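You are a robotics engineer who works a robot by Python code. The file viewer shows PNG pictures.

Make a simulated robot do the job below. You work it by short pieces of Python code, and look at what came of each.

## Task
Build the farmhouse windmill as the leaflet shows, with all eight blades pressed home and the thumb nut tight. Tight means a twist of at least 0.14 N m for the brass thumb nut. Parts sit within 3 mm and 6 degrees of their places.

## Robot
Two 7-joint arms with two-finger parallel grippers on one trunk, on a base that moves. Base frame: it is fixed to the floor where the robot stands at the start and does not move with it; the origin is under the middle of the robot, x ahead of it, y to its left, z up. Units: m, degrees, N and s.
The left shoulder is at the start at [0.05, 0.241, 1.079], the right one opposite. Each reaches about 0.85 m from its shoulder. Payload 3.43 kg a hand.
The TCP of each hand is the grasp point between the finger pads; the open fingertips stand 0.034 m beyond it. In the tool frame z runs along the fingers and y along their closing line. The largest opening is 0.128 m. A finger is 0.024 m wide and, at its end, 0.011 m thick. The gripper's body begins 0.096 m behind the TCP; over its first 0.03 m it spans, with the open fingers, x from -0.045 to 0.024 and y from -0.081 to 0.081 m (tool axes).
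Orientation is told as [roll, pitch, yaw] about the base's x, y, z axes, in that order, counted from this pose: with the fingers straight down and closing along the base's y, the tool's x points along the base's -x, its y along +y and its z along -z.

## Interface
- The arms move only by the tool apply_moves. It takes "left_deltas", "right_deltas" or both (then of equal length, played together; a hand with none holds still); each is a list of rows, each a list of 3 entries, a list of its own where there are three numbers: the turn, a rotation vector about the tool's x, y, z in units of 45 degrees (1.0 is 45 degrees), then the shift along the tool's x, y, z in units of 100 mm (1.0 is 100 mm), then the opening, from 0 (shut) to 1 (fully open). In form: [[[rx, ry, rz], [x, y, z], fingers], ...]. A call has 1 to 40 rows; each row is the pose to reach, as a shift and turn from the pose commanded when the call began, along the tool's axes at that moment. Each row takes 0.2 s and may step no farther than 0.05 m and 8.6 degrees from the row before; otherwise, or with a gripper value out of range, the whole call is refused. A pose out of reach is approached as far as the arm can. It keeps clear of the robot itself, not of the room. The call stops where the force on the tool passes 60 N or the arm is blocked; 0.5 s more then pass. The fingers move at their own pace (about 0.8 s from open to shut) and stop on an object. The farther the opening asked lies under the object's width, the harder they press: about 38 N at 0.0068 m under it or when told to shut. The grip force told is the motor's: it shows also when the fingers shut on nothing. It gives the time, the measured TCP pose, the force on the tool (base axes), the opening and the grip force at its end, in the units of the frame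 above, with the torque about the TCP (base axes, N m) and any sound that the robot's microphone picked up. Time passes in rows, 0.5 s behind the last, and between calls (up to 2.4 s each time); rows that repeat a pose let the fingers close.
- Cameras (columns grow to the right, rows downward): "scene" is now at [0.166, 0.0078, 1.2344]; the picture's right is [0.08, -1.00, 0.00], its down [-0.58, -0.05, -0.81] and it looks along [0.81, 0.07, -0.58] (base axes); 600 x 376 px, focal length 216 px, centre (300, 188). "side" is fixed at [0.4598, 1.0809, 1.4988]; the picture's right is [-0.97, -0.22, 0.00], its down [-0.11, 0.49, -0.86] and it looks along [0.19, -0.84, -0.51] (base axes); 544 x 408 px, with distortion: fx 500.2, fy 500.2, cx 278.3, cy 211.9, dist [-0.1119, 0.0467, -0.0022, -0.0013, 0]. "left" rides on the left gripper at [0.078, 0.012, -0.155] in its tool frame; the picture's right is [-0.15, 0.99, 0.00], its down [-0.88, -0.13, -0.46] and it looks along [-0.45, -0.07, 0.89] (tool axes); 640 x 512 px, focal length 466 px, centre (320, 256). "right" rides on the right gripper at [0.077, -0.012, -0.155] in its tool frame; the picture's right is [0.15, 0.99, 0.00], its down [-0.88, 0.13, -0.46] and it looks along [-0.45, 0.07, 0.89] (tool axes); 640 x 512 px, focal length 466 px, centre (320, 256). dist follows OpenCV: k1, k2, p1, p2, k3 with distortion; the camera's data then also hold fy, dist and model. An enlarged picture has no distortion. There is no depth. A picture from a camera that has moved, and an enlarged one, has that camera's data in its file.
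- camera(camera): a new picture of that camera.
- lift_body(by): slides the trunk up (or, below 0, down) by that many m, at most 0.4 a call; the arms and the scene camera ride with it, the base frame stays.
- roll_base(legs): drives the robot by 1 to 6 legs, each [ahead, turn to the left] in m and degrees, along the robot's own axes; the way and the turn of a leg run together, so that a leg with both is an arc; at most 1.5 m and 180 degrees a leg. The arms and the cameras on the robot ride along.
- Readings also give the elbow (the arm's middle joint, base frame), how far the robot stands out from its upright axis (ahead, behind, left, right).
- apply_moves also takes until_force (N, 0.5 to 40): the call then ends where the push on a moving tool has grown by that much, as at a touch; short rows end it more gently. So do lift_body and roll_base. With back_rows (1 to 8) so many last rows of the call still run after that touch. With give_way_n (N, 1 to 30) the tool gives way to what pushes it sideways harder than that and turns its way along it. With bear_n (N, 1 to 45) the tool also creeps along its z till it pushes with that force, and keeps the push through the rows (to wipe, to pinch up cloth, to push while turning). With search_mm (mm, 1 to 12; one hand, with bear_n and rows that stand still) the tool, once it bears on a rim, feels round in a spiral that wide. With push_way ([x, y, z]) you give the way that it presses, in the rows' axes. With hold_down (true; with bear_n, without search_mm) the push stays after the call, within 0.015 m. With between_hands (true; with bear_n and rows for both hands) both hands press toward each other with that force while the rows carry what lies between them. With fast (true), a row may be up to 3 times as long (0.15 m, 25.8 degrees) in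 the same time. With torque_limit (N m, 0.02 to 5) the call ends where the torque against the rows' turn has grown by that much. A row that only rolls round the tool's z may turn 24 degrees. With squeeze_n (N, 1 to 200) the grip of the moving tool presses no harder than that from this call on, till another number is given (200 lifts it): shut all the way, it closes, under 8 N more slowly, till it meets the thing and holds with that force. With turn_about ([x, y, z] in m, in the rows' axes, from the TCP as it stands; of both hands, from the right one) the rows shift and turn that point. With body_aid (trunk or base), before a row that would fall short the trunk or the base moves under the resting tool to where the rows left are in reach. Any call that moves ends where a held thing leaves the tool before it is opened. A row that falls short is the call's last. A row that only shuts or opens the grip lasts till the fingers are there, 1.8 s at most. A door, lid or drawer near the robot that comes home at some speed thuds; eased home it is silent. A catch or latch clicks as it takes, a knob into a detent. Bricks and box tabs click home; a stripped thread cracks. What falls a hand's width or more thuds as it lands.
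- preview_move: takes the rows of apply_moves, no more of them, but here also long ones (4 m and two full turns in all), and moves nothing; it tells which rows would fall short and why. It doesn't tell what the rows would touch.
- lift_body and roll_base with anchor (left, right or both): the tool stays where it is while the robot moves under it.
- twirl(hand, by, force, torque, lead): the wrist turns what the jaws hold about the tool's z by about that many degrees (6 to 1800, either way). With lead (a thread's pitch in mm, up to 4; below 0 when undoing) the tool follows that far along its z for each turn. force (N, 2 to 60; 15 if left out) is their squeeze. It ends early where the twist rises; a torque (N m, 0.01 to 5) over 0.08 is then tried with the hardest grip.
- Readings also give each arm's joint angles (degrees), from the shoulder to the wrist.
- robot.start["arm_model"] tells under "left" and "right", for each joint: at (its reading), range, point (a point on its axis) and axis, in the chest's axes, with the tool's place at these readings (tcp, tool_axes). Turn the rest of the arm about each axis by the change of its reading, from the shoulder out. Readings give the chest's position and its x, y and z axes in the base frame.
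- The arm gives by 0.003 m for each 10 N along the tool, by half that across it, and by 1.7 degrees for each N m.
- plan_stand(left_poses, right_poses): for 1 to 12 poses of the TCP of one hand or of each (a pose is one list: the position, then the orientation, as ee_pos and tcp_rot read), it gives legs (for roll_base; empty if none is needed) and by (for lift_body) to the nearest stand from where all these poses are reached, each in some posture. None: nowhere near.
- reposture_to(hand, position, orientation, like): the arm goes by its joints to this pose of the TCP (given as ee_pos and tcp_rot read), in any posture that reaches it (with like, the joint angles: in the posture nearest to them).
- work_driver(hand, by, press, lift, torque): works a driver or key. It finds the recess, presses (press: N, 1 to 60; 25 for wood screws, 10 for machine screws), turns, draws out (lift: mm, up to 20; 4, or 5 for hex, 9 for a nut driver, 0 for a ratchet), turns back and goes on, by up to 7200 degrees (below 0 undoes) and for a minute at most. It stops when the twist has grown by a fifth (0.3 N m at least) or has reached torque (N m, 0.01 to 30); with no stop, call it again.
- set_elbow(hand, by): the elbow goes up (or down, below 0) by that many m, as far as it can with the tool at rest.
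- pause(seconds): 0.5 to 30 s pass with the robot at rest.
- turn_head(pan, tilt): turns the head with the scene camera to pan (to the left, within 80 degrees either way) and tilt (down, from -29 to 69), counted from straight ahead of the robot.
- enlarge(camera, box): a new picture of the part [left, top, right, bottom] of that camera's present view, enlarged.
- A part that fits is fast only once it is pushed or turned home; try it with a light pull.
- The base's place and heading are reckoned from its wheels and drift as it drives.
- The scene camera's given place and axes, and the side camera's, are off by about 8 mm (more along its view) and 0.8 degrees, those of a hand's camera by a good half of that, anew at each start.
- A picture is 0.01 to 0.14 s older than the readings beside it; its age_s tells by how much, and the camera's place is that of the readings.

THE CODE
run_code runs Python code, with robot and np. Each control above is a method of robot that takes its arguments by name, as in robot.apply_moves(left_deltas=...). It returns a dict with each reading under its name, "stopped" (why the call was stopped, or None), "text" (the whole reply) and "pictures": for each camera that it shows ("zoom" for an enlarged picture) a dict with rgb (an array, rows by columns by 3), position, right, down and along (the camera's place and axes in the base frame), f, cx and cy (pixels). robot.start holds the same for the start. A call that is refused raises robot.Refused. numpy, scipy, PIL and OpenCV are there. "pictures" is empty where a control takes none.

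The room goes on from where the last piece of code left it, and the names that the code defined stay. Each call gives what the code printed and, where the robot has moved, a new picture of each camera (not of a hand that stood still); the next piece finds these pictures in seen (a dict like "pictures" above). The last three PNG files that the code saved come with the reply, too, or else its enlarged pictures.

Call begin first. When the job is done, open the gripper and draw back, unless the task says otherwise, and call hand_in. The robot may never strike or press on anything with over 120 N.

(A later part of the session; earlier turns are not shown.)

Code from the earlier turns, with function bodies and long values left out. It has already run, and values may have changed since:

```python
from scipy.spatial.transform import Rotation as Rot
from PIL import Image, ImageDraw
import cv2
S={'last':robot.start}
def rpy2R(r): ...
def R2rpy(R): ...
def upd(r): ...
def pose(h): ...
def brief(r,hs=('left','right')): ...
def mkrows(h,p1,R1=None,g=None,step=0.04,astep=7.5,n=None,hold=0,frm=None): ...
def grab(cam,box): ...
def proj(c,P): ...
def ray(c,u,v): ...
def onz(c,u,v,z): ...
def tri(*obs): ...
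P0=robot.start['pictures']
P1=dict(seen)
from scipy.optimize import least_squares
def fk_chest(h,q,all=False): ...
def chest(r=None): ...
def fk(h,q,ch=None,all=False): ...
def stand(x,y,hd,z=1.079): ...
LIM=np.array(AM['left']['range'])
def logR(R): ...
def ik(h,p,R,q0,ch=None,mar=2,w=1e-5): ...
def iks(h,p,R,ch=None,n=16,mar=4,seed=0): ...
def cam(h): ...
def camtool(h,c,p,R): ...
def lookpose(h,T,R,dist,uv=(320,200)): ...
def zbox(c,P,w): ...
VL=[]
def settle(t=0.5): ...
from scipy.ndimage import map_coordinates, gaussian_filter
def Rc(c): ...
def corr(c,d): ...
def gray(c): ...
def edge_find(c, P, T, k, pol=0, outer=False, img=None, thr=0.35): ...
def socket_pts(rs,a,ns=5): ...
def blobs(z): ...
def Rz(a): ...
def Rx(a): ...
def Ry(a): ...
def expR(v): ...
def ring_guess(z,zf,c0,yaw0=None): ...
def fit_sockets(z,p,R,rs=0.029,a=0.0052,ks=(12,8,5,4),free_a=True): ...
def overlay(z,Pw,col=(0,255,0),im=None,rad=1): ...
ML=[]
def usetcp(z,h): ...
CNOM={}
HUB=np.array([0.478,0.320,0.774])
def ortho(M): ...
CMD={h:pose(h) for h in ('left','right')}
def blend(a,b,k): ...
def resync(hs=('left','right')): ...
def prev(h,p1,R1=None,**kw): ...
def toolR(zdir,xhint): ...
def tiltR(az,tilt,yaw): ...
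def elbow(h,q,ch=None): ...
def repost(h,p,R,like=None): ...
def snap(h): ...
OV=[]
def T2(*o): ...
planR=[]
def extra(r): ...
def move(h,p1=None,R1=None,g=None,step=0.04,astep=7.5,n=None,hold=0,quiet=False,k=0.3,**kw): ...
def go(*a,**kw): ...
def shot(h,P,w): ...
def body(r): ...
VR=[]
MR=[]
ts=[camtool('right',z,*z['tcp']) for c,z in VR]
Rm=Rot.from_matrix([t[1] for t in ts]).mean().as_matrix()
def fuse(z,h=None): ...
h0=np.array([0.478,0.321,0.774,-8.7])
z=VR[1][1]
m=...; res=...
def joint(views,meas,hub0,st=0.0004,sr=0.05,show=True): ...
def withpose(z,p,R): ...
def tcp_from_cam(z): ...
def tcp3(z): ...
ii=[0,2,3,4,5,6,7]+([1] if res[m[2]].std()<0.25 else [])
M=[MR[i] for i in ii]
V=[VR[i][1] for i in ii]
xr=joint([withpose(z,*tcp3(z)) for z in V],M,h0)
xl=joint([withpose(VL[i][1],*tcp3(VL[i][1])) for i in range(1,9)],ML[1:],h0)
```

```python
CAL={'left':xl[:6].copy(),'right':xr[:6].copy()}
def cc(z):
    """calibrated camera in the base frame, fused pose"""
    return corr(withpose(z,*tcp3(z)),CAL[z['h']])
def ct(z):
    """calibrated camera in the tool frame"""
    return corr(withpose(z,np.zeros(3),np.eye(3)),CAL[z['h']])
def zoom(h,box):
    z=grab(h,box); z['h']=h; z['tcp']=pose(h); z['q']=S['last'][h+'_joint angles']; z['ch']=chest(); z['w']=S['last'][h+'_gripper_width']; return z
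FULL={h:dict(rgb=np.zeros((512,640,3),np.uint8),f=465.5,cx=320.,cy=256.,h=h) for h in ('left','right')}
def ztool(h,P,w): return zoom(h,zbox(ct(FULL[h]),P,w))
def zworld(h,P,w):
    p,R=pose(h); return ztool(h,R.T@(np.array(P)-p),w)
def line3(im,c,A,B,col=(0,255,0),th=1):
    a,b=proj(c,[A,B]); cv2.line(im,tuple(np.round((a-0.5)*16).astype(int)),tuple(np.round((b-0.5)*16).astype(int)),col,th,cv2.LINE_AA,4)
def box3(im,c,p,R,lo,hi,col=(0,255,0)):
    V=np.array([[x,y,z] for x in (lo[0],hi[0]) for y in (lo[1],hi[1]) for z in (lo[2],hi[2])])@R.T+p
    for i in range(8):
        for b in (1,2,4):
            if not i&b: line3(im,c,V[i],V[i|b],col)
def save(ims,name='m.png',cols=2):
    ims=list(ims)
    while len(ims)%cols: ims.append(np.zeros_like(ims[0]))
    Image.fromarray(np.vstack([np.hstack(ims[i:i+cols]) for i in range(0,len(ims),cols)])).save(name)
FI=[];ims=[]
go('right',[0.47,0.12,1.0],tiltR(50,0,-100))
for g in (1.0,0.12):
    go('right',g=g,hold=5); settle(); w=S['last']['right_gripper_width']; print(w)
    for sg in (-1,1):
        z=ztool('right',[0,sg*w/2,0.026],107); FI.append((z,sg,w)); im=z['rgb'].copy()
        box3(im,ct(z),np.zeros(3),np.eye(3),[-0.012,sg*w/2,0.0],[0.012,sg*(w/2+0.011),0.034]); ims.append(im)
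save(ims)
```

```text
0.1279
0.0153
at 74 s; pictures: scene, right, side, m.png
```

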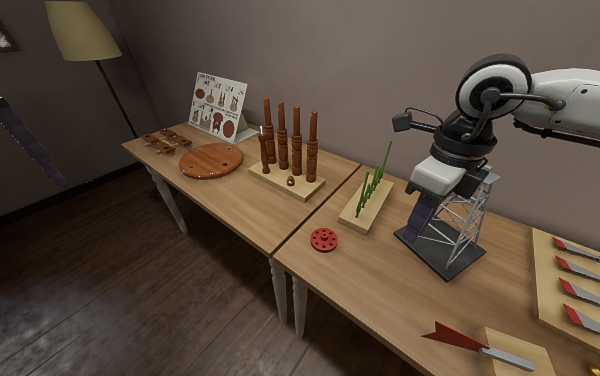

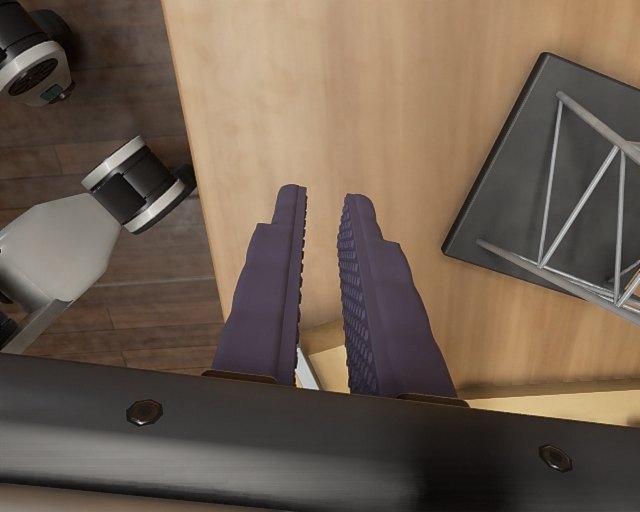

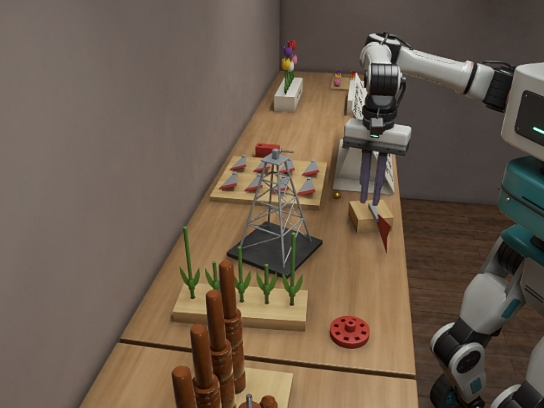

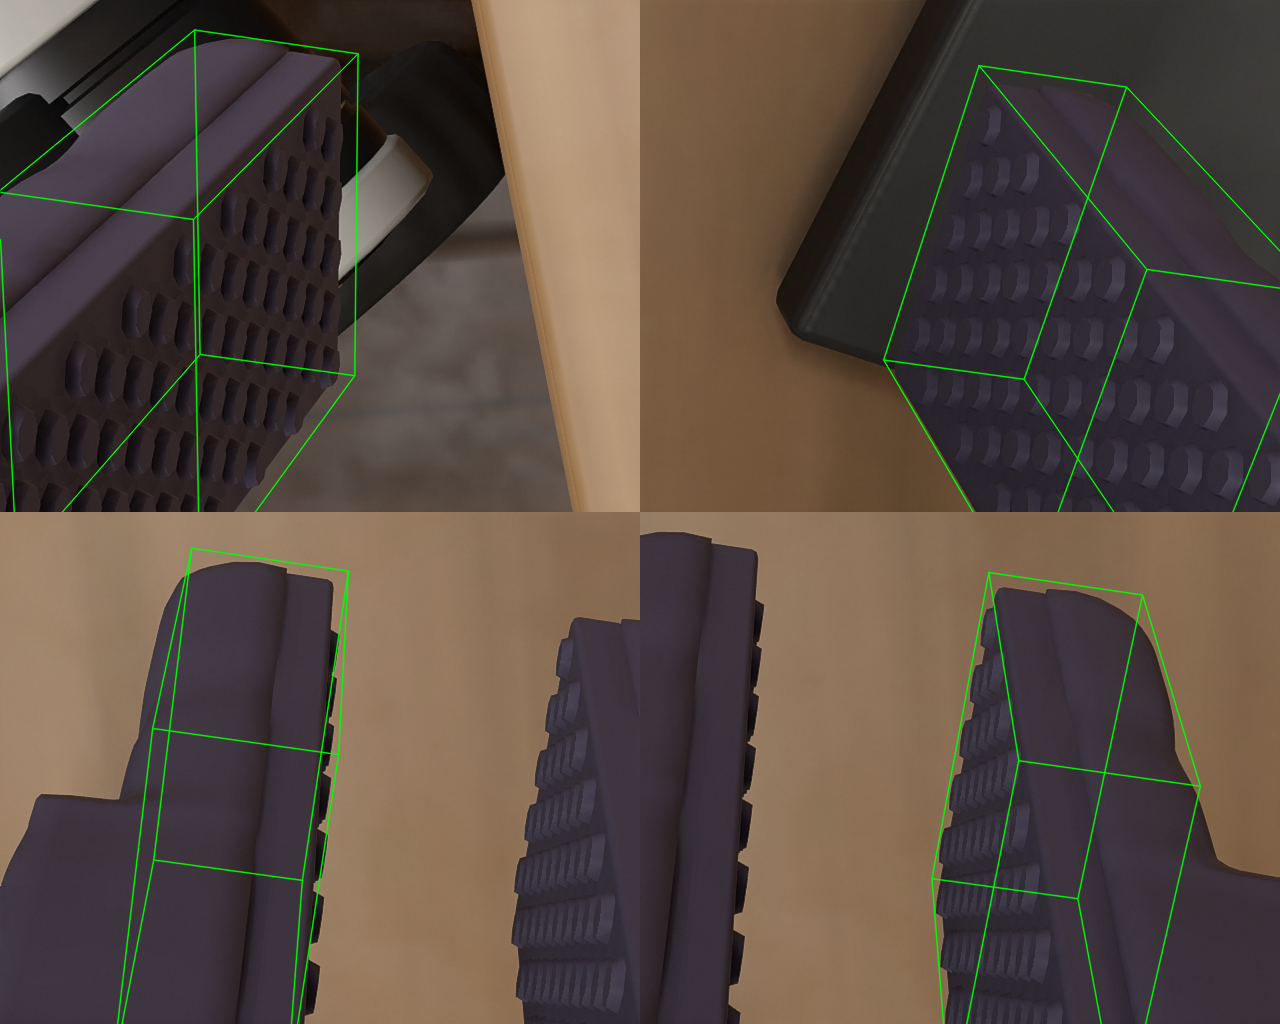

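```python
print('legs',onz(P0['right'],130,93,0),onz(P1['right'],152,90,0),onz(P0['right'],520,130,0),onz(P1['right'],497,123,0))
print('edge',[onz(P1['right'],*p,0.76) for p in [(0,113),(320,145),(640,176)]])
def best(h,p,R,ch,n=10):
    L=iks(h,p,R,ch,n=n)
    if not L: return None
    return max(L,key=lambda q:np.min(np.minimum(q-LIM[:,0],LIM[:,1]-q)[:6]))
def rep(nm,h,p,R,ch):
    q=best(h,p,R,ch); print(nm,None if q is None else (q.round(0),elbow(h,q,ch).round(2)))
ax=np.array([np.cos(np.radians(-20)),np.sin(np.radians(-20)),0]); TW=np.array([0.698,0.058,1.045])
for st in [stand(0.137,-0.068,40,1.2),stand(0.15,-0.05,30,1.2),stand(0.15,-0.05,30,1.12)]:
    print('stand',st[0])
    rep('hold camfront','right',TW+[0,0,0.025],rpy2R([0,0,-20]),st)
    rep('hold camback','right',TW+[0,0,0.025],rpy2R([0,0,160]),st)
    rep('above','right',TW+[0,0,0.12],rpy2R([0,0,-20]),st)
    rep('insert','left',TW-ax*0.11,toolR(ax,[0,0,1]),st)
    rep('back','left',TW-ax*0.21,toolR(ax,[0,0,1]),st)
st=stand(0.17,-0.25,35,1.2); rep('head','right',[0.845,-0.505,0.81],rpy2R([0,0,0]),st)
for st in [stand(0.146,-0.327,-60,1.15),stand(0.17,-0.35,-45,1.15)]:
  for p in [(0.92,-0.43),(0.91,-0.295),(0.674,-0.44),(0.666,-0.307)]:
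    for yaw in (90,-90): rep('blade %s %d'%(p,yaw),'left',[*p,0.822],rpy2R([0,0,yaw]),st)
```

```text
legs [ 0.481  -0.6566  0.    ] [ 0.4806 -0.6551  0.    ] [ 0.4248  0.3585 -0.    ] [0.4254 0.3518 0.    ]
edge [array([ 0.4   , -0.6167,  0.76  ]), array([ 0.3799, -0.1872,  0.76  ]), array([0.3571, 0.272 , 0.76  ])]
stand [ 0.137 -0.068  1.2  ]
hold camfront (array([ 123.,   41., -121.,   86.,  -65.,   85.,  -83.]), array([ 0.61, -0.23,  1.32]))
hold camback (array([-57., 139.,  59.,  86., -65.,  84.,  97.]), array([ 0.61, -0.23,  1.33]))
above (array([-51., 142.,  65.,  77., 119., -97.,  94.]), array([ 0.6 , -0.22,  1.35]))
insert (array([  75.,   20., -104.,  109.,  -39.,  -36.,  -67.]), array([0.19, 0.4 , 1.12]))
back (array([  14.,   23.,  -45.,  127., -147.,   27.,   -3.]), array([0.02, 0.29, 0.92]))
stand [ 0.15 -0.05  1.2 ]
hold camfront (array([ 122.,   27., -122.,   80.,  -59.,   81.,  -88.]), array([ 0.59, -0.22,  1.34]))
hold camback (array([ 133.,   18., -143.,   80.,  -40.,   70.,   83.]), array([ 0.55, -0.19,  1.39]))
above (array([108.,  27., -81.,  70., -80., 111., -84.]), array([ 0.61, -0.21,  1.29]))
insert (array([  86.,   25., -119.,  120.,  -38.,  -54.,  -60.]), array([0.26, 0.43, 1.17]))
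back (array([ 53.,  49., -92., 137., -41., -40., -87.]), array([0.11, 0.46, 1.07]))
stand [ 0.15 -0.05  1.12]
hold camfront (array([105.,  28., -79.,  72., -82., 111., -83.]), array([ 0.61, -0.21,  1.2 ]))
hold camback (array([ 139.,   15., -143.,   72.,  -34.,   81.,   78.]), array([ 0.53, -0.19,  1.34]))
above (array([ 141.,   12., -140.,   56.,  148.,  -97.,   74.]), array([ 0.52, -0.18,  1.35]))
insert (array([ 109.,   21., -124.,  127.,  -25.,  -57.,  -51.]), array([0.27, 0.41, 1.2 ]))
back None
head (array([  41.,   74.,  -54.,   69.,  -97.,   74., -153.]), array([ 0.58, -0.62,  1.13]))
blade (0.92, -0.43) 90 (array([ 72.,  19.,  78.,  46., 115.,  90., -93.]), array([ 0.62, -0.43,  1.06]))
blade (0.92, -0.43) -90 (array([ 85.,  19., 105.,  46., -96., -77., -95.]), array([ 0.63, -0.44,  1.12]))
blade (0.91, -0.295) 90 (array([  75.,   23.,   92.,   63.,  104.,   87., -117.]), array([ 0.63, -0.41,  1.08]))
blade (0.91, -0.295) -90 (array([  90.,   25.,  109.,   63.,  -99.,  -73., -117.]), array([ 0.65, -0.41,  1.14]))
blade (0.674, -0.44) 90 (array([ 112.,  -16.,  132.,  115.,   83.,   50., -118.]), array([ 0.46, -0.53,  1.25]))
blade (0.674, -0.44) -90 (array([   8.,   64.,   -9.,  115.,   66., -100.,   -3.]), array([ 0.64, -0.14,  1.01]))
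blade (0.666, -0.307) 90 (array([ 108.,   -3.,  123.,  127.,   94.,   54., -151.]), array([ 0.53, -0.51,  1.24]))
blade (0.666, -0.307) -90 (array([ 116.,    3.,  128.,  127.,  -90.,  -44., -151.]), array([ 0.55, -0.48,  1.27]))
blade (0.92, -0.43) 90 (array([  88.,    7.,  113.,   36., -108.,  -75.,   94.]), array([ 0.63, -0.39,  1.13]))
blade (0.92, -0.43) -90 (array([ 84.,   6., 102.,  36., -95., -79., -87.]), array([ 0.63, -0.39,  1.11]))
blade (0.91, -0.295) 90 (array([  57.,   62.,  -54.,   60., -105.,   88.,  -52.]), array([ 0.66, -0.12,  1.07]))
blade (0.91, -0.295) -90 (array([  89.,    8.,  109.,   60.,  -99.,  -73., -112.]), array([ 0.64, -0.39,  1.14]))
blade (0.674, -0.44) 90 (array([ 116.,   49., -143.,  110.,  -83.,   55.,    5.]), array([ 0.68, -0.19,  1.23]))
blade (0.674, -0.44) -90 (array([  36.,   50.,  -38.,  109.,   62., -105.,   -4.]), array([ 0.63, -0.15,  0.99]))
blade (0.666, -0.307) 90 (array([ 104.,   86., -124.,  125., -101.,   73.,   -5.]), array([ 0.62, -0.02,  1.15]))
blade (0.666, -0.307) -90 (array([  -5.,   68.,   -2.,  125., -112.,   96.,  168.]), array([ 0.59, -0.02,  1.03]))
at 74 s; pictures: none, as the robot has not moved
```

```python
go('right',[0.42,0.10,1.08],tiltR(50,0,-20),g=0.6)
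r=body(robot.lift_body(by=0.055))
ims=[]
for pan,tilt in [(-80,40),(80,40)]:
    upd(robot.turn_head(pan=pan,tilt=tilt)); settle(); c=cam('scene'); ims.append(c['rgb']); LOOK=c if pan<0 else LOOK
upd(robot.turn_head(pan=-30,tilt=40))
save(ims); brief(S['last']); print(S['last']['stands out'])
```

```text
base [-0.0018, 0.0058, 35.1] chest [-0.0009, -0.0004, 1.2146] travel [-0.385, 0.016] stopped None
t=87.4 stopped=None
 left p=[0.0122, 0.553, 1.1819] rpy=[0.2, -0.3, 95.3] F=[0.8, -0.9, 0.1] M=[0.03, -0.01, -0.02] w=0.1279 g=0.2 q=[168.9, 78.4, -138.3, 105.5, -69.3, 115.3, -94.4]
 right p=[0.4216, 0.0997, 1.1354] rpy=[0.1, -0.2, -20.1] F=[0.2, 0.0, -0.8] M=[-0.03, 0.0, 0.01] w=0.0766 g=0.1 q=[108.5, 40.5, -83.0, 107.6, -70.6, 103.5, -54.4]
[0.468, 0.28, 0.606, 0.489]
at 87 s; pictures: scene, right, left, side, m.png
```

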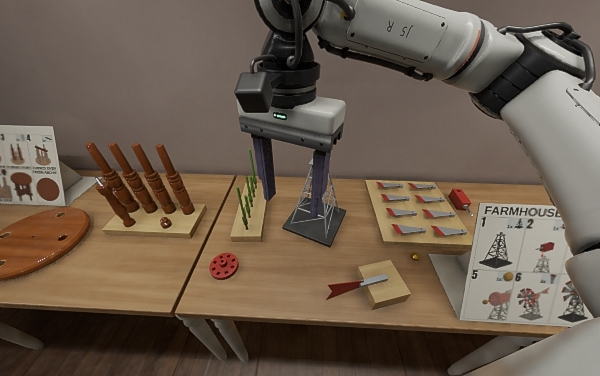

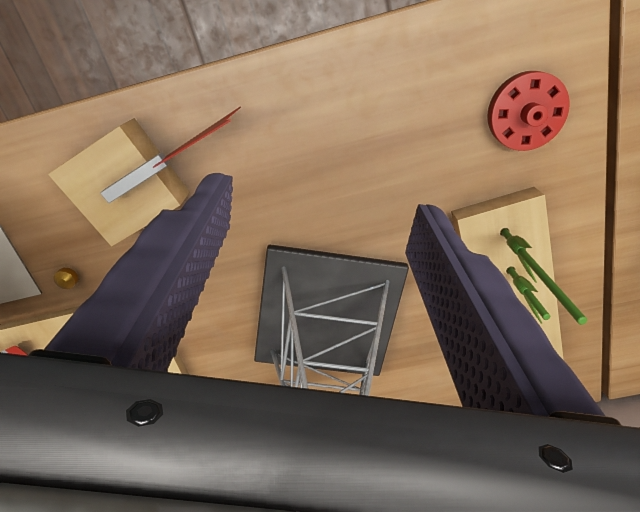

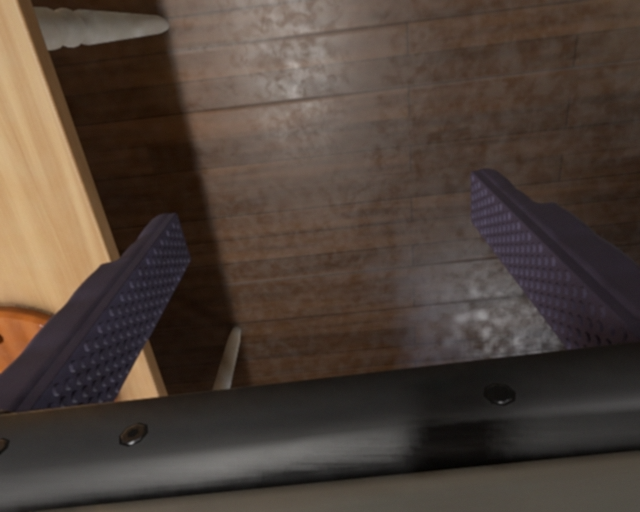

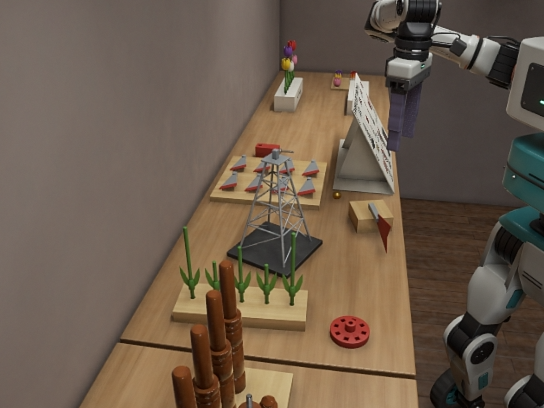

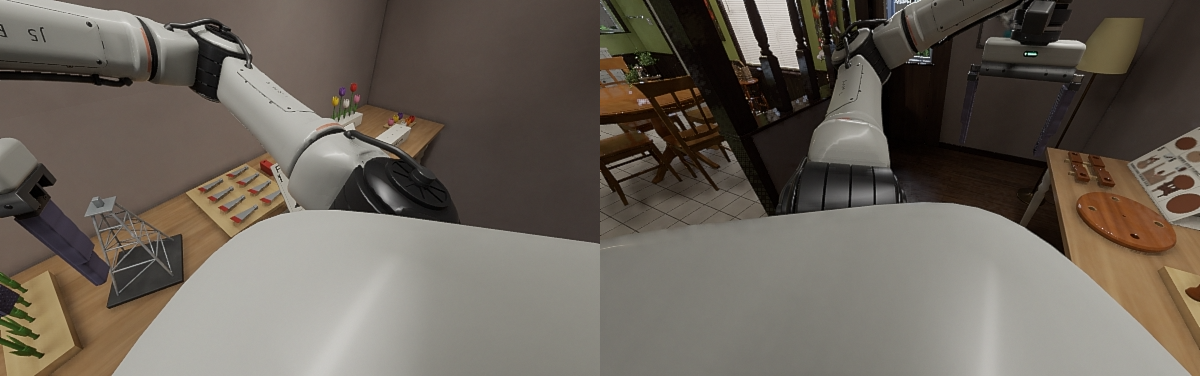

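```python
def wrap(a): return (a+180)%360-180
def basepose():
    r=S['last']; cp,cR=chest(); return np.array([cp[0],cp[1],np.degrees(np.arctan2(cR[1,0],cR[0,0]))])
def rb(p,z=None):
    x,y,hd=basepose(); v=Rz(hd)@np.array([p[0],p[1],0]); return np.array([x+v[0],y+v[1],p[2]])
def drive(x,y,hd,back=False,**kw):
    x0,y0,h0=basepose(); d=np.hypot(x-x0,y-y0); legs=[]
    if d>0.01:
        a=np.degrees(np.arctan2(y-y0,x-x0))+(180 if back else 0)
        legs=[[0,wrap(a-h0)],[-d if back else d,0],[0,wrap(hd-a)]]
    else: legs=[[0,wrap(hd-h0)]]
    legs=[[float(a),float(b)] for a,b in legs if abs(a)>0.003 or abs(b)>0.5]
    print('legs',np.round(legs,3).tolist()); return body(robot.roll_base(legs=legs,**kw))
go('left',rb([0.40,0.26,1.17]),rpy2R([0,0,35+20]),g=0.5)
r=drive(0.16,-0.21,35)
upd(robot.turn_head(pan=-50,tilt=35)); brief(S['last'])
```

```text
legs [[0.0, -87.925], [0.265, 0.0], [0.0, 87.658]]
base [0.1644, -0.2098, 32.9] chest [0.1615, -0.2094, 1.2125] travel [-0.385, 0.016] stopped None
t=100.7 stopped=None
 left p=[0.3546, 0.2266, 1.1736] rpy=[-0.2, 0.0, 52.7] F=[-0.1, -0.1, 0.5] M=[-0.02, 0.01, -0.02] w=0.0645 g=0.0 q=[139.2, 52.2, -115.5, 105.9, -58.7, 96.9, -111.3]
 right p=[0.5873, -0.1258, 1.1363] rpy=[-0.2, -0.1, -22.3] F=[0.3, -0.3, 0.1] M=[0.0, 0.01, -0.02] w=0.0766 g=0.1 q=[108.5, 40.3, -82.9, 107.1, -70.4, 103.8, -54.6]
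at 101 s; pictures: scene, right, left, side
```

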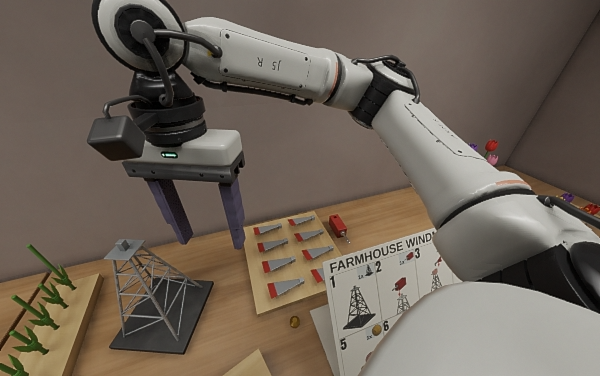

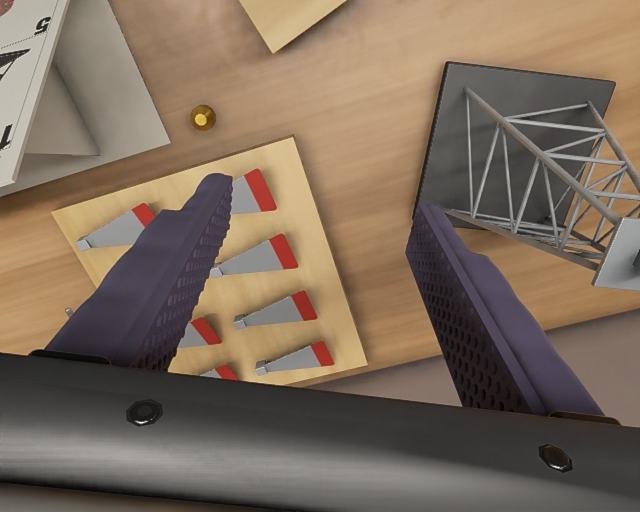

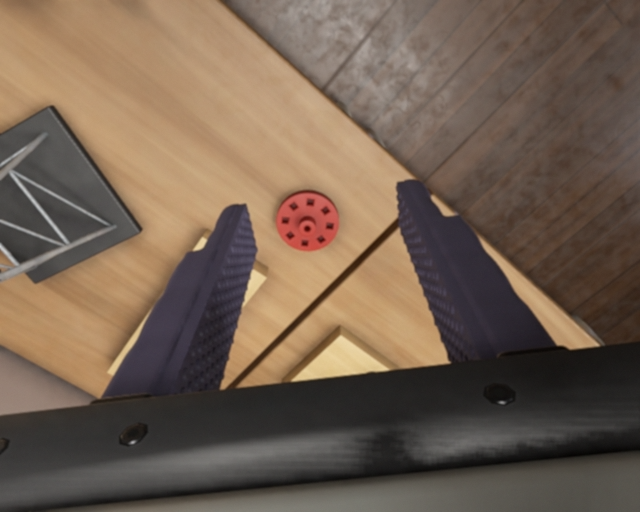

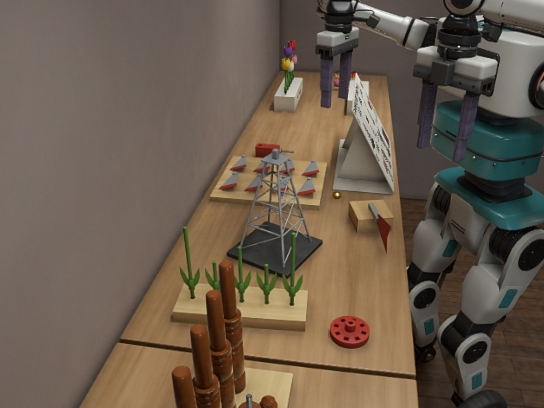

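```python
def grid(a,b,c,n=14,m=26):
    a,b,c=map(np.array,(a,b,c)); return np.array([a+(b-a)*i+(c-a)*j for i in np.linspace(0,1,n) for j in np.linspace(0,1,m)])
def seg(a,b,n=12): return np.linspace(a,b,n)
OBS={}
OBS['leaflet']=np.vstack([grid([0.405,-0.315,0.76],[0.549,-0.308,1.033],[0.430,-0.815,0.76]),grid([0.585,-0.35,0.76],[0.549,-0.35,1.0],[0.605,-0.78,0.76])])
TC=np.array([0.698,0.058])
def towerpts(TC,yaw=-20,level=0):
    L=[seg(np.r_[TC,0]+Rz(yaw)@[sx*0.066,sy*0.066,0.77],np.r_[TC,0]+Rz(yaw)@[sx*0.022,sy*0.022,1.025]) for sx in (-1,1) for sy in (-1,1)]+[np.r_[TC,1.04][None]]
    if level>=1: L+=[seg(np.r_[TC,0]+Rz(yaw)@[-0.095,0,1.045],np.r_[TC,0]+Rz(yaw)@[0.04,0,1.065]),seg(np.r_[TC,0]+Rz(yaw)@[0.03,0,1.08],np.r_[TC,0]+Rz(yaw)@[0.19,0,1.14]),seg(np.r_[TC,0]+Rz(yaw)@[0.03,0,1.07],np.r_[TC,0]+Rz(yaw)@[0.19,0,1.04])]
    if level>=2: L+=[np.array([np.r_[TC,0]+Rz(yaw)@[-0.075,r*np.cos(a),1.045+r*np.sin(a)] for r in (0.04,0.085,0.13) for a in np.linspace(0,6.28,32)])]
    return np.vstack(L)
OBS['tower']=towerpts(TC)
OBS['stems']=np.vstack([seg([x,0.285+(x-0.63)*0.05,0.78],[x,0.285+(x-0.63)*0.05,0.97]) for x in np.linspace(0.63,0.87,5)])
OBS['wall']=grid([1.005,-0.7,0.76],[1.005,-0.7,1.5],[0.95,0.4,0.76],20,30)
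OFF=[0.,0.,0.]   # map -> present odometry frame (dx,dy,dyaw about (0.7,-0.2))
def W(P):
    P=np.array(P,float); o=np.array([0.7,-0.2,0]); return (P-o)@Rz(OFF[2]).T+o+np.array([OFF[0],OFF[1],0])
def Winv(P):
    P=np.array(P,float); o=np.array([0.7,-0.2,0]); return (P-o-np.array([OFF[0],OFF[1],0]))@Rz(OFF[2])+o
def dseg(P,a,b):
    d=b-a; t=np.clip((P-a)@d/(d@d),0,1); return np.linalg.norm(P-a-t[:,None]*d,axis=1)
def dbox(Pl,lo,hi): return np.linalg.norm(np.maximum(0,np.maximum(np.array(lo)-Pl,Pl-np.array(hi))),axis=1)
def clear(h,q=None,ch=None,show=True,skip=()):
    if q is None: q=S['last'][h+'_joint angles']
    p,R,pts=fk(h,q,ch,True); out={}
    for k,P in OBS.items():
        if k in skip: continue
        P=W(P); Pl=(P-p)@R; sy=1 if h=='left' else -1
        d={'upper':dseg(P,pts[1],pts[3]).min()-0.07,'fore':dseg(P,pts[3],pts[5]).min()-0.058,'wrist':dseg(P,pts[5],p-R[:,2]*0.15).min()-0.062,
           'body':dbox(Pl,[-0.045,-0.085,-0.16],[0.026,0.085,-0.096]).min(),'cam':np.linalg.norm(Pl-[0.088,0.012*sy,-0.172],axis=1).min()-0.035}
        m=min(d,key=d.get); out[k]=(round(d[m],3),m)
    if show: print('  clear',{k:(float(v[0]),v[1]) for k,v in out.items() if v[0]<0.15})
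    return min(v[0] for v in out.values())
c=snap('left'); print('hub now',onz(cc(c),307,221,0.7745))
c=snap('right'); cr=cc(c)
print('board near L',onz(cr,294,138,0.780),'far L',onz(cr,367,365,0.780),'near R',onz(cr,51,212,0.780),'nut',onz(cr,203,117,0.77),'leaf base',onz(cr,170,143,0.762))
a,b,c3=[cc(o) for o in OV]
print('peg top',T2((a,1262,610),(c3,817,524)))
print('head hole',T2((a,191,385),(b,535,294)))
print('shaft tip',T2((a,160,215),(b,548,103)))
print('blade L2',T2((a,496,257),(b,909,152),(c3,142,222)))
print('blade R2',T2((a,273,234),(b,670,125)))
print('blade L4',T2((a,501,448),(b,838,362)))
print('blade L1',T2((a,493,131),(c3,102,80)))
print('board far L',T2((a,683,497),(b,1009,416),(c3,416,494)))
print('board near L',T2((a,761,69),(c3,370,10)))
q=S['last']['right_joint angles']
for p,rpy in [([0.72,-0.24,1.0],[0,0,-60]),([0.745,-0.29,0.87],[0,0,-87])]:
    q,e=ik('right',np.array(p),rpy2R(rpy),q); print(q.round(0),e,elbow('right',q)); clear('right',q)
```

```text
hub now [0.4773 0.3196 0.7745]
board near L [ 0.6196 -0.1644  0.78  ] far L [ 0.9466 -0.1474  0.78  ] near R [ 0.6357 -0.4629  0.78  ] nut [ 0.5765 -0.2555  0.77  ] leaf base [ 0.5957 -0.3039  0.762 ]
peg top (array([0.6995, 0.059 , 1.0364]), array([0.0011, 0.0011]))
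head hole (array([ 0.8777, -0.5031,  0.8059]), array([0.0006, 0.0006]))
shaft tip (array([ 0.759 , -0.5047,  0.7882]), array([0.0006, 0.0006]))
blade L2 (array([ 0.7489, -0.302 ,  0.7919]), array([0.001 , 0.0016, 0.0008]))
blade R2 (array([ 0.7578, -0.4364,  0.7916]), array([0.0008, 0.0008]))
blade L4 (array([ 0.9106, -0.2919,  0.7892]), array([0.0002, 0.0002]))
blade L1 (array([ 0.6689, -0.306 ,  0.793 ]), array([0.0001, 0.0001]))
board far L (array([ 0.9449, -0.1495,  0.7795]), array([0.0006, 0.0007, 0.0005]))
board near L (array([ 0.6178, -0.1682,  0.7778]), array([0.0001, 0.0001]))
[ 96.  63. -93. 103. -87.  91. -47.] 1.0843197022465288e-06 [ 0.6134 -0.521   1.2281]
  clear {'leaflet': (0.116, 'body')}
[  83.   67. -100.   97.  -95.   74.  -29.] 1.1945024831987186e-06 [ 0.6024 -0.5407  1.1911]
  clear {'leaflet': (0.091, 'upper')}
at 101 s; pictures: none, as the robot has not moved
```

```python
OBS['leaflet']+=np.array([0,0.004,0])
BL=np.array([0.750,-0.27,0.788]); VB=[]
def safe(h,p,R,mind=0.03,**kw):
    q,e=ik(h,np.array(p,float),R,S['last'][h+'_joint angles']); d=clear(h,q,show=False,skip=kw.get('skip',()))
    if e>0.002 or d<mind: print('unsafe',q.round(0),e); clear(h,q); raise RuntimeError('unsafe')
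    sk=kw.pop('skip',()); r=go(h,p,R,**kw); d=clear(h,show=False,skip=sk)
    if d<0.06: clear(h,skip=sk)
    return r
safe('right',[0.72,-0.22,1.10],rpy2R([0,0,-60]),g=0.8)
for R,d,uv in [(rpy2R([0,0,-87]),0.27,(320,200)),(tiltR(-90,25,-87),0.27,(320,200)),(tiltR(90,25,-87),0.27,(320,200)),(rpy2R([0,0,-177]),0.28,(320,200))]:
    p=lookpose('right',BL,R,d,uv); print(p)
    safe('right',p,R,step=0.03); settle(); VB.append(zworld('right',BL,240))
save([z['rgb'] for z in VB])
```

```text
[ 0.747  -0.2548  0.886 ]
[ 0.747  -0.2148  0.8704]
  clear {'leaflet': (0.087, 'upper'), 'tower': (0.048, 'cam'), 'wall': (0.145, 'body')}
[ 0.747  -0.2976  0.8832]
[ 0.7686 -0.2663  0.8954]
at 113 s; pictures: scene, right, side, m.png
```

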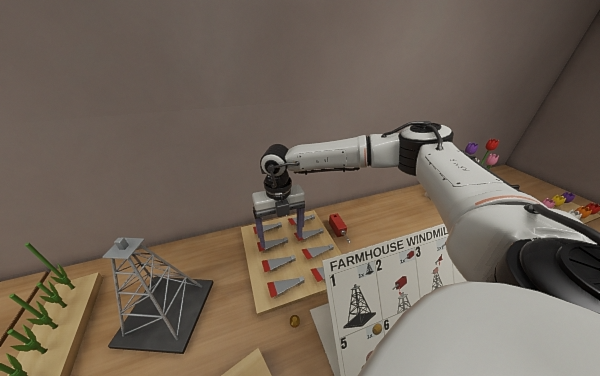

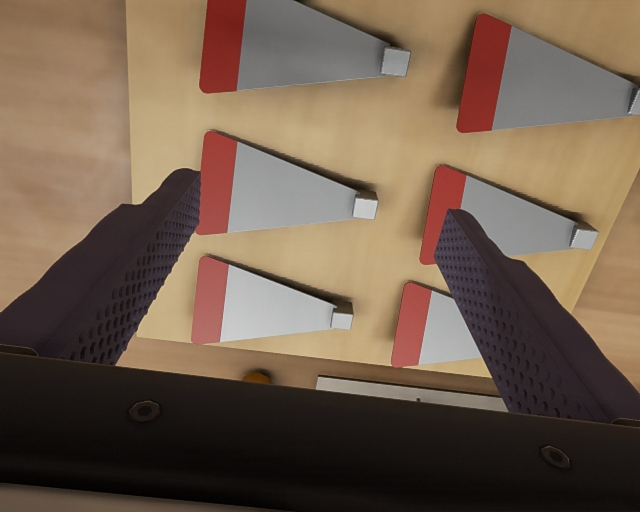

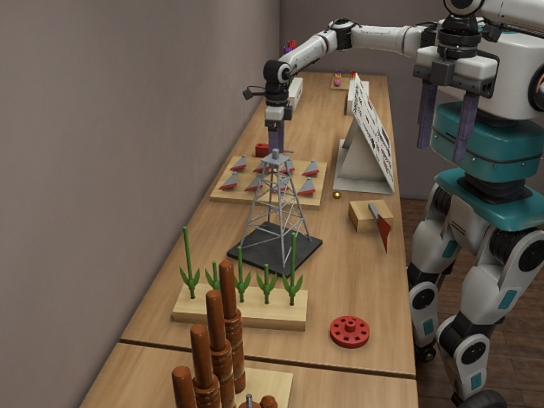

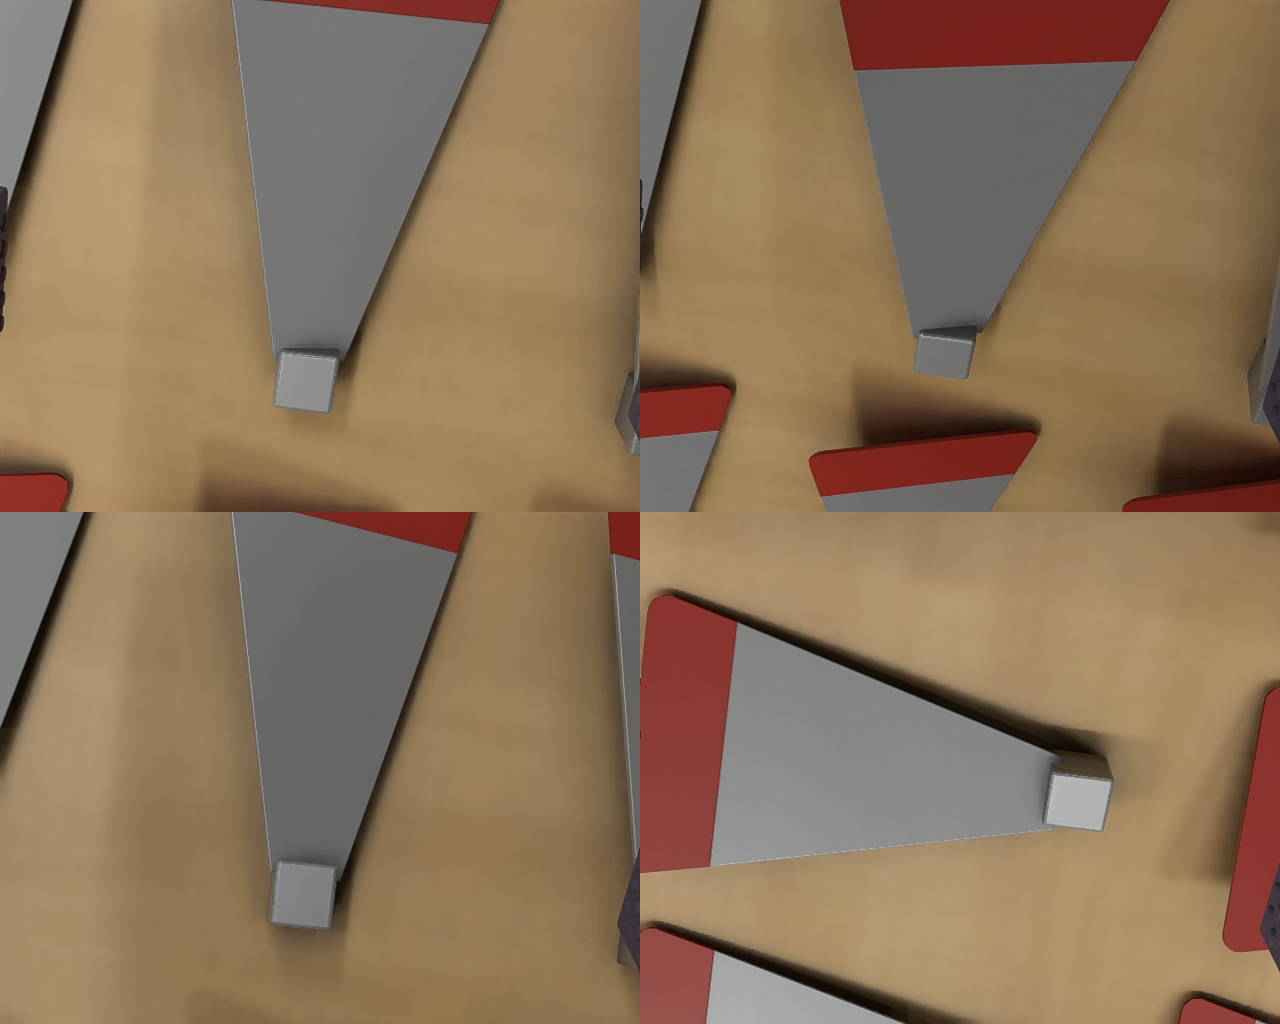

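```python
v=[cc(z) for z in VB]
pts={'outer -x':[(0,281,349),(1,280,334),(2,278,348),(3,403,312)],
'outer +x':[(0,339,356),(1,335,340),(2,336,354),(3,411,261)],
'inner +x':[(0,331,413),(1,328,379),(2,331,417),(3,472,268)],
'inner -x':[(0,274,405),(1,274,372),(2,273,410),(3,463,320)],
'red +x':[(0,489,24),(1,495,61),(2,458,42),(3,97,110)],
'red -x':[(1,214,71),(3,71,354)],
'bladeroot -x':[(0,274,359),(1,273,338),(2,272,358),(3,413,317)],
'bladeroot +x':[(0,344,360),(1,342,331),(2,339,368)]}
Q={}
for k,o in pts.items():
    p,e=tri(*[(v[i],a,b) for i,a,b in o]); Q[k]=p; print(k,p,(e*1e3).round(1))
cen=np.mean([Q[k] for k in list(Q)[:4]],0); print(cen)
for k in Q: print(k,((Q[k]-cen)@Rz(92.9)*1e3).round(1))
z1=zworld('right',cen,107); z2=zworld('right',cen+[-0.081,-0.004,0],107)
z3=grab('scene',[250,255,350,318])
```

```text
outer -x [ 0.7446 -0.2905  0.795 ] [0.3 0.5 0.6 0.3]
outer +x [ 0.7568 -0.2894  0.795 ] [0.5 0.6 0.7 0.7]
inner +x [ 0.758  -0.3027  0.7955] [0.3 0.5 0.6 0.6]
inner -x [ 0.7457 -0.3036  0.7954] [0.2 0.3 0.3 0.3]
red +x [ 0.772  -0.2177  0.7836] [0.3 0.3 0.4 0.4]
red -x [ 0.722  -0.2206  0.7997] [0.3 0.3]
bladeroot -x [ 0.7436 -0.293   0.7945] [0.1 0.3 0.3 0.2]
bladeroot +x [ 0.7589 -0.2926  0.7888] [0.3 0.4 0.6]
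[ 0.7513 -0.2965  0.7952]
outer -x [ 6.4  6.3 -0.2]
outer +x [ 6.8 -5.9 -0.3]
inner +x [-6.5 -6.4  0.3]
inner -x [-6.8  6.   0.2]
red +x [ 77.7 -24.7 -11.6]
red -x [77.3 25.4  4.5]
bladeroot -x [ 3.9  7.5 -0.7]
bladeroot +x [ 3.5 -7.8 -6.4]
at 113 s; pictures: 166_zoom.png, 167_zoom.png, 168_zoom.png
```

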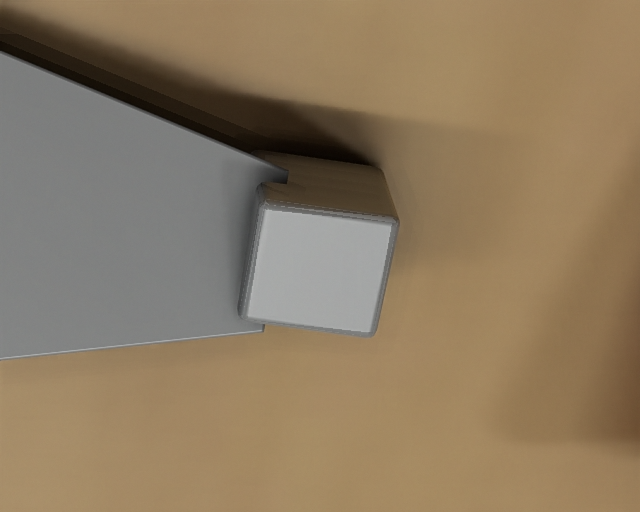

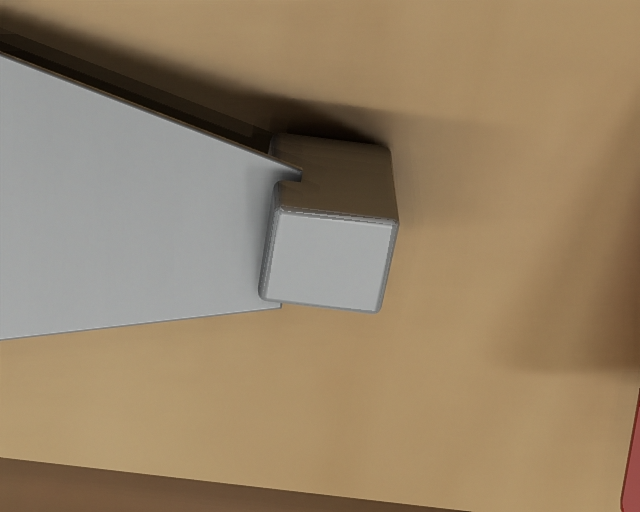

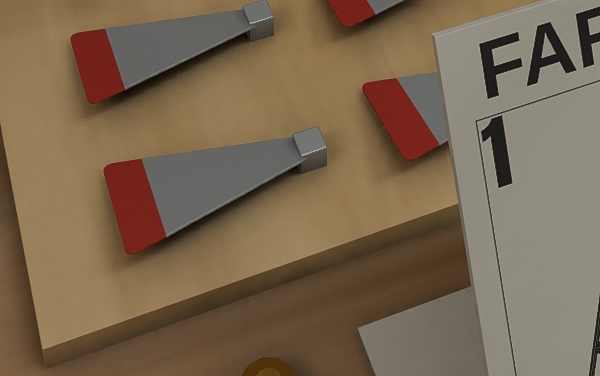

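```python
HD=np.array([0.835,-0.502,0.795]); VH=[]
safe('right',[0.80,-0.40,0.95],rpy2R([0,0,-120]),g=0.7)
for R,d,uv in [(rpy2R([0,0,-88]),0.27,(320,220)),(rpy2R([0,0,2]),0.27,(320,220))]:
    p=lookpose('right',HD,R,d,uv); print(p)
    safe('right',p,R,step=0.03); settle(); VH.append(zworld('right',HD,280))
brief(S['last'],('right',))
save([z['rgb'] for z in VH])
```

```text
[ 0.8303 -0.4762  0.8888]
[ 0.8092 -0.5067  0.8888]
t=119.9 stopped=None
 right p=[0.8089, -0.5069, 0.8888] rpy=[-0.1, -0.3, 1.9] F=[-0.2, 0.6, -0.1] M=[0.02, 0.0, 0.01] w=0.0897 g=0.1 q=[76.9, 85.6, -91.4, 79.5, -88.4, 75.5, -155.3]
at 120 s; pictures: scene, right, side, m.png
```

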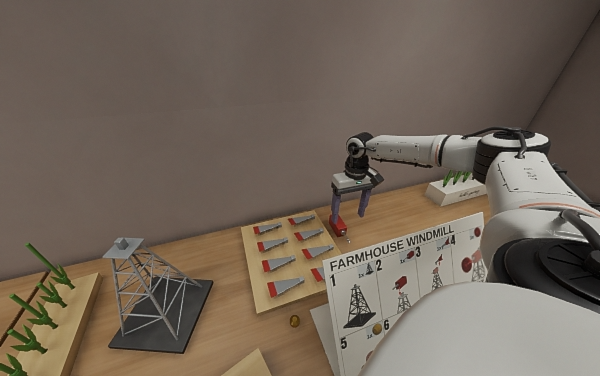

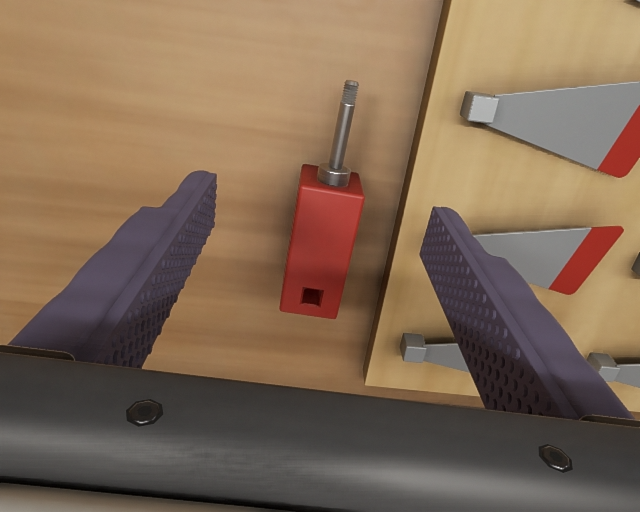

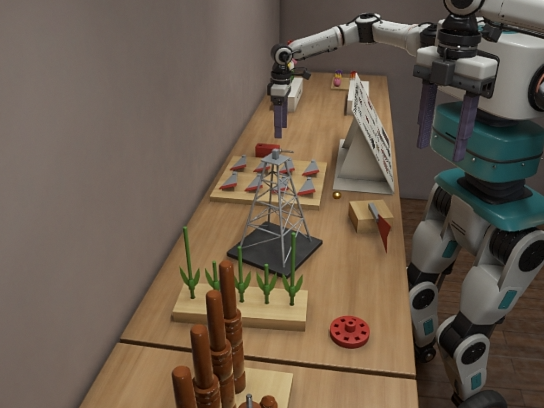

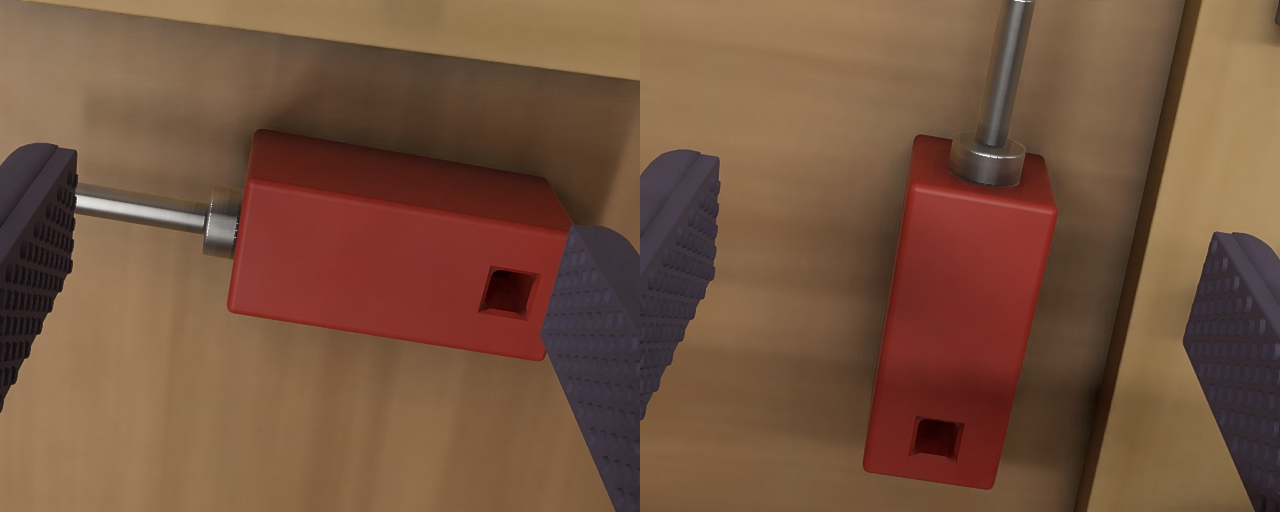

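```python
v=[cc(z) for z in VH]
for k,o in {'hole f+':[(489,266),(325,423)],'hole r+':[(540,273),(318,462)],'hole r-':[(526,320),(270,455)],'hole f-':[(478,312),(277,416)],
 'top f+':[(250,181),(417,209)],'top f-':[(228,311),(268,188)],'top r-':[(543,360),(224,470)],'bot f+':[(256,129),(405,155)]}.items():
    print(k,*tri(*[(v[i],*o[i]) for i in range(2)]))
def rbox(lo,hi,r):
    lo=np.array(lo,float);hi=np.array(hi,float); D=np.array([[x,y,z] for x in (0,.5,1) for y in (0,.5,1) for z in (0,.5,1) if x+y+z>0]); D=D/np.linalg.norm(D,axis=1)[:,None]
    return np.vstack([np.where(np.array(s)>0,hi-r,lo+r)+r*D*s for s in [(a,b,c) for a in (-1,1) for b in (-1,1) for c in (-1,1)]])
def redness(z):
    im=z['rgb'].astype(float); return gaussian_filter(np.log((im[...,0]+10)/(im[...,1]+10)),0.8)
def sil_meas(c,V,img,k,pol=-1,dpx=8,minlen=12):
    uv=proj(c,V); hull=cv2.convexHull(uv.astype(np.float32),returnPoints=False).ravel(); ce=uv[hull].mean(0); I=[];A=[]
    for a,b in zip(hull,np.roll(hull,-1)):
        L=np.linalg.norm(uv[a]-uv[b]); t=uv[b]-uv[a]
        if np.dot([-t[1],t[0]],uv[a]-ce)<0: a,b=b,a
        if L>minlen:
            for s in np.linspace(0.08,0.92,max(1,int(L/dpx))): I.append((a,b)); A.append(s)
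    I=np.array(I);A=np.array(A)[:,None]; P=V[I[:,0]]*(1-A)+V[I[:,1]]*A; T=V[I[:,1]]-V[I[:,0]]
    m,n,st=edge_find(c,P,T/np.linalg.norm(T,axis=1)[:,None],k,pol=pol,img=img); return I,A,m,n,st
def fit_sil(cams,imgs,model,x0,sig,ks=(25,12,6,3),pol=-1,minst=0.03,minlen=12,mask=None):
    x0=np.array(x0,float); x=x0.copy(); sig=np.array(sig,float)
    for k in ks:
        V=model(x); M=[sil_meas(c,V,im,k,pol,minlen=minlen) for c,im in zip(cams,imgs)]
        if mask is not None: M=[(I,A,m,n,st*mask(j,V[I[:,0]]*(1-A)+V[I[:,1]]*A,m)) for j,(I,A,m,n,st) in enumerate(M)]
        def f(y):
            V=model(y); o=[(((proj(c,V[I[:,0]]*(1-A)+V[I[:,1]]*A)-m)*n).sum(1))[st>minst] for c,(I,A,m,n,st) in zip(cams,M)]
            return np.concatenate(o+[(y-x0)/sig])
        s=least_squares(f,x,x_scale=sig,loss='cauchy',f_scale=max(1,k/5)); x=s.x
    res=s.fun[:-len(x)]; sd=np.sqrt(np.diag(np.linalg.inv(s.jac.T@s.jac)))
    ims=[]
    for c,(I,A,m,n,st) in zip(cams,M):
        im=c['rgb'].copy(); V=model(x); overlay(c,V[I[:,0]]*(1-A)+V[I[:,1]]*A,im=im); ims.append(im)
    print('fit n=%d inl=%d med=%.2f'%(len(res),(np.abs(res)<1.5).sum(),np.median(np.abs(res))))
    return x,sd,ims
def headmodel(x): return rbox([-x[4]/2,-x[5]/2,-x[6]],[x[4]/2,x[5]/2,0],0.0015)@Rz(x[3]).T+x[:3]
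x,sd,ims=fit_sil(v,[redness(z) for z in VH],headmodel,[0.852,-0.503,0.803,2,0.076,0.032,0.042],[.01,.01,.01,5,.01,.01,.01]); print(x,sd); XH=x
save(ims)
```

```text
hole f+ [ 0.8748 -0.4927  0.8049] [0.0004 0.0004]
hole r+ [ 0.8874 -0.4923  0.8044] [0.0002 0.0002]
hole r- [ 0.8875 -0.5051  0.8045] [0.0002 0.0002]
hole f- [ 0.8753 -0.5053  0.8044] [0.0003 0.0003]
top f+ [ 0.8143 -0.4825  0.8031] [0. 0.]
top f- [ 0.815  -0.5174  0.8031] [0.0009 0.0009]
top r- [ 0.8956 -0.5163  0.8026] [0.0003 0.0003]
bot f+ [ 0.8138 -0.4821  0.7615] [0.0001 0.0001]
fit n=189 inl=181 med=0.03
[ 0.8528 -0.4992  0.8044  0.5593  0.0785  0.0351  0.0453] [0.0001 0.     0.0001 0.0716 0.0001 0.0001 0.0003]
at 120 s; pictures: m.png
```

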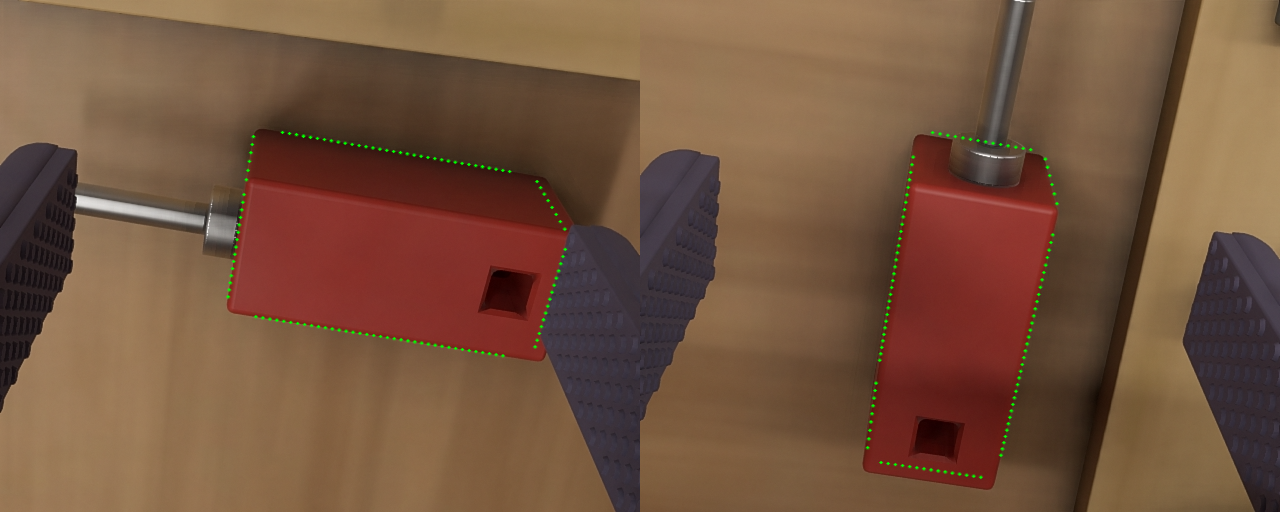

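```python
def nofinger(j,P,m): return ~((j==0)&(m[:,0]>535)&(m[:,1]>215))
x,sd,ims=fit_sil(v,[redness(z) for z in VH],headmodel,[0.855,-0.4992,0.8044,0.56,0.083,0.035,0.045],[.01,.01,.01,5,.01,.01,.01],ks=(10,6,3),mask=nofinger); print(x,sd); XH=x
R=rpy2R([0,0,XH[3]])
safe('right',[XH[0],XH[1],0.865],R,g=0.42,hold=3,step=0.02); settle()
z=zworld('right',XH[:3],240); im=z['rgb'].copy(); box3(im,cc(z),XH[:3],Rz(XH[3]),[-XH[4]/2,-XH[5]/2,-XH[6]],[XH[4]/2,XH[5]/2,0]); save([ims[1],im]); brief(S['last'],('right',)); clear('right')
```

```text
fit n=198 inl=192 med=0.04
[ 0.8546 -0.4992  0.8046  0.5049  0.082   0.035   0.0456] [0.0001 0.     0.0001 0.0659 0.0001 0.0001 0.0003]
t=121.6 stopped=None
 right p=[0.8535, -0.4993, 0.8659] rpy=[0.1, -0.3, 0.3] F=[-0.3, -0.2, -0.2] M=[-0.01, 0.04, 0.01] w=0.0539 g=0.0 q=[74.8, 75.6, -91.2, 63.3, -86.2, 73.8, -160.2]
  clear {'leaflet': (0.081, 'upper'), 'wall': (0.082, 'wrist')}
at 122 s; pictures: scene, right, side, m.png
```

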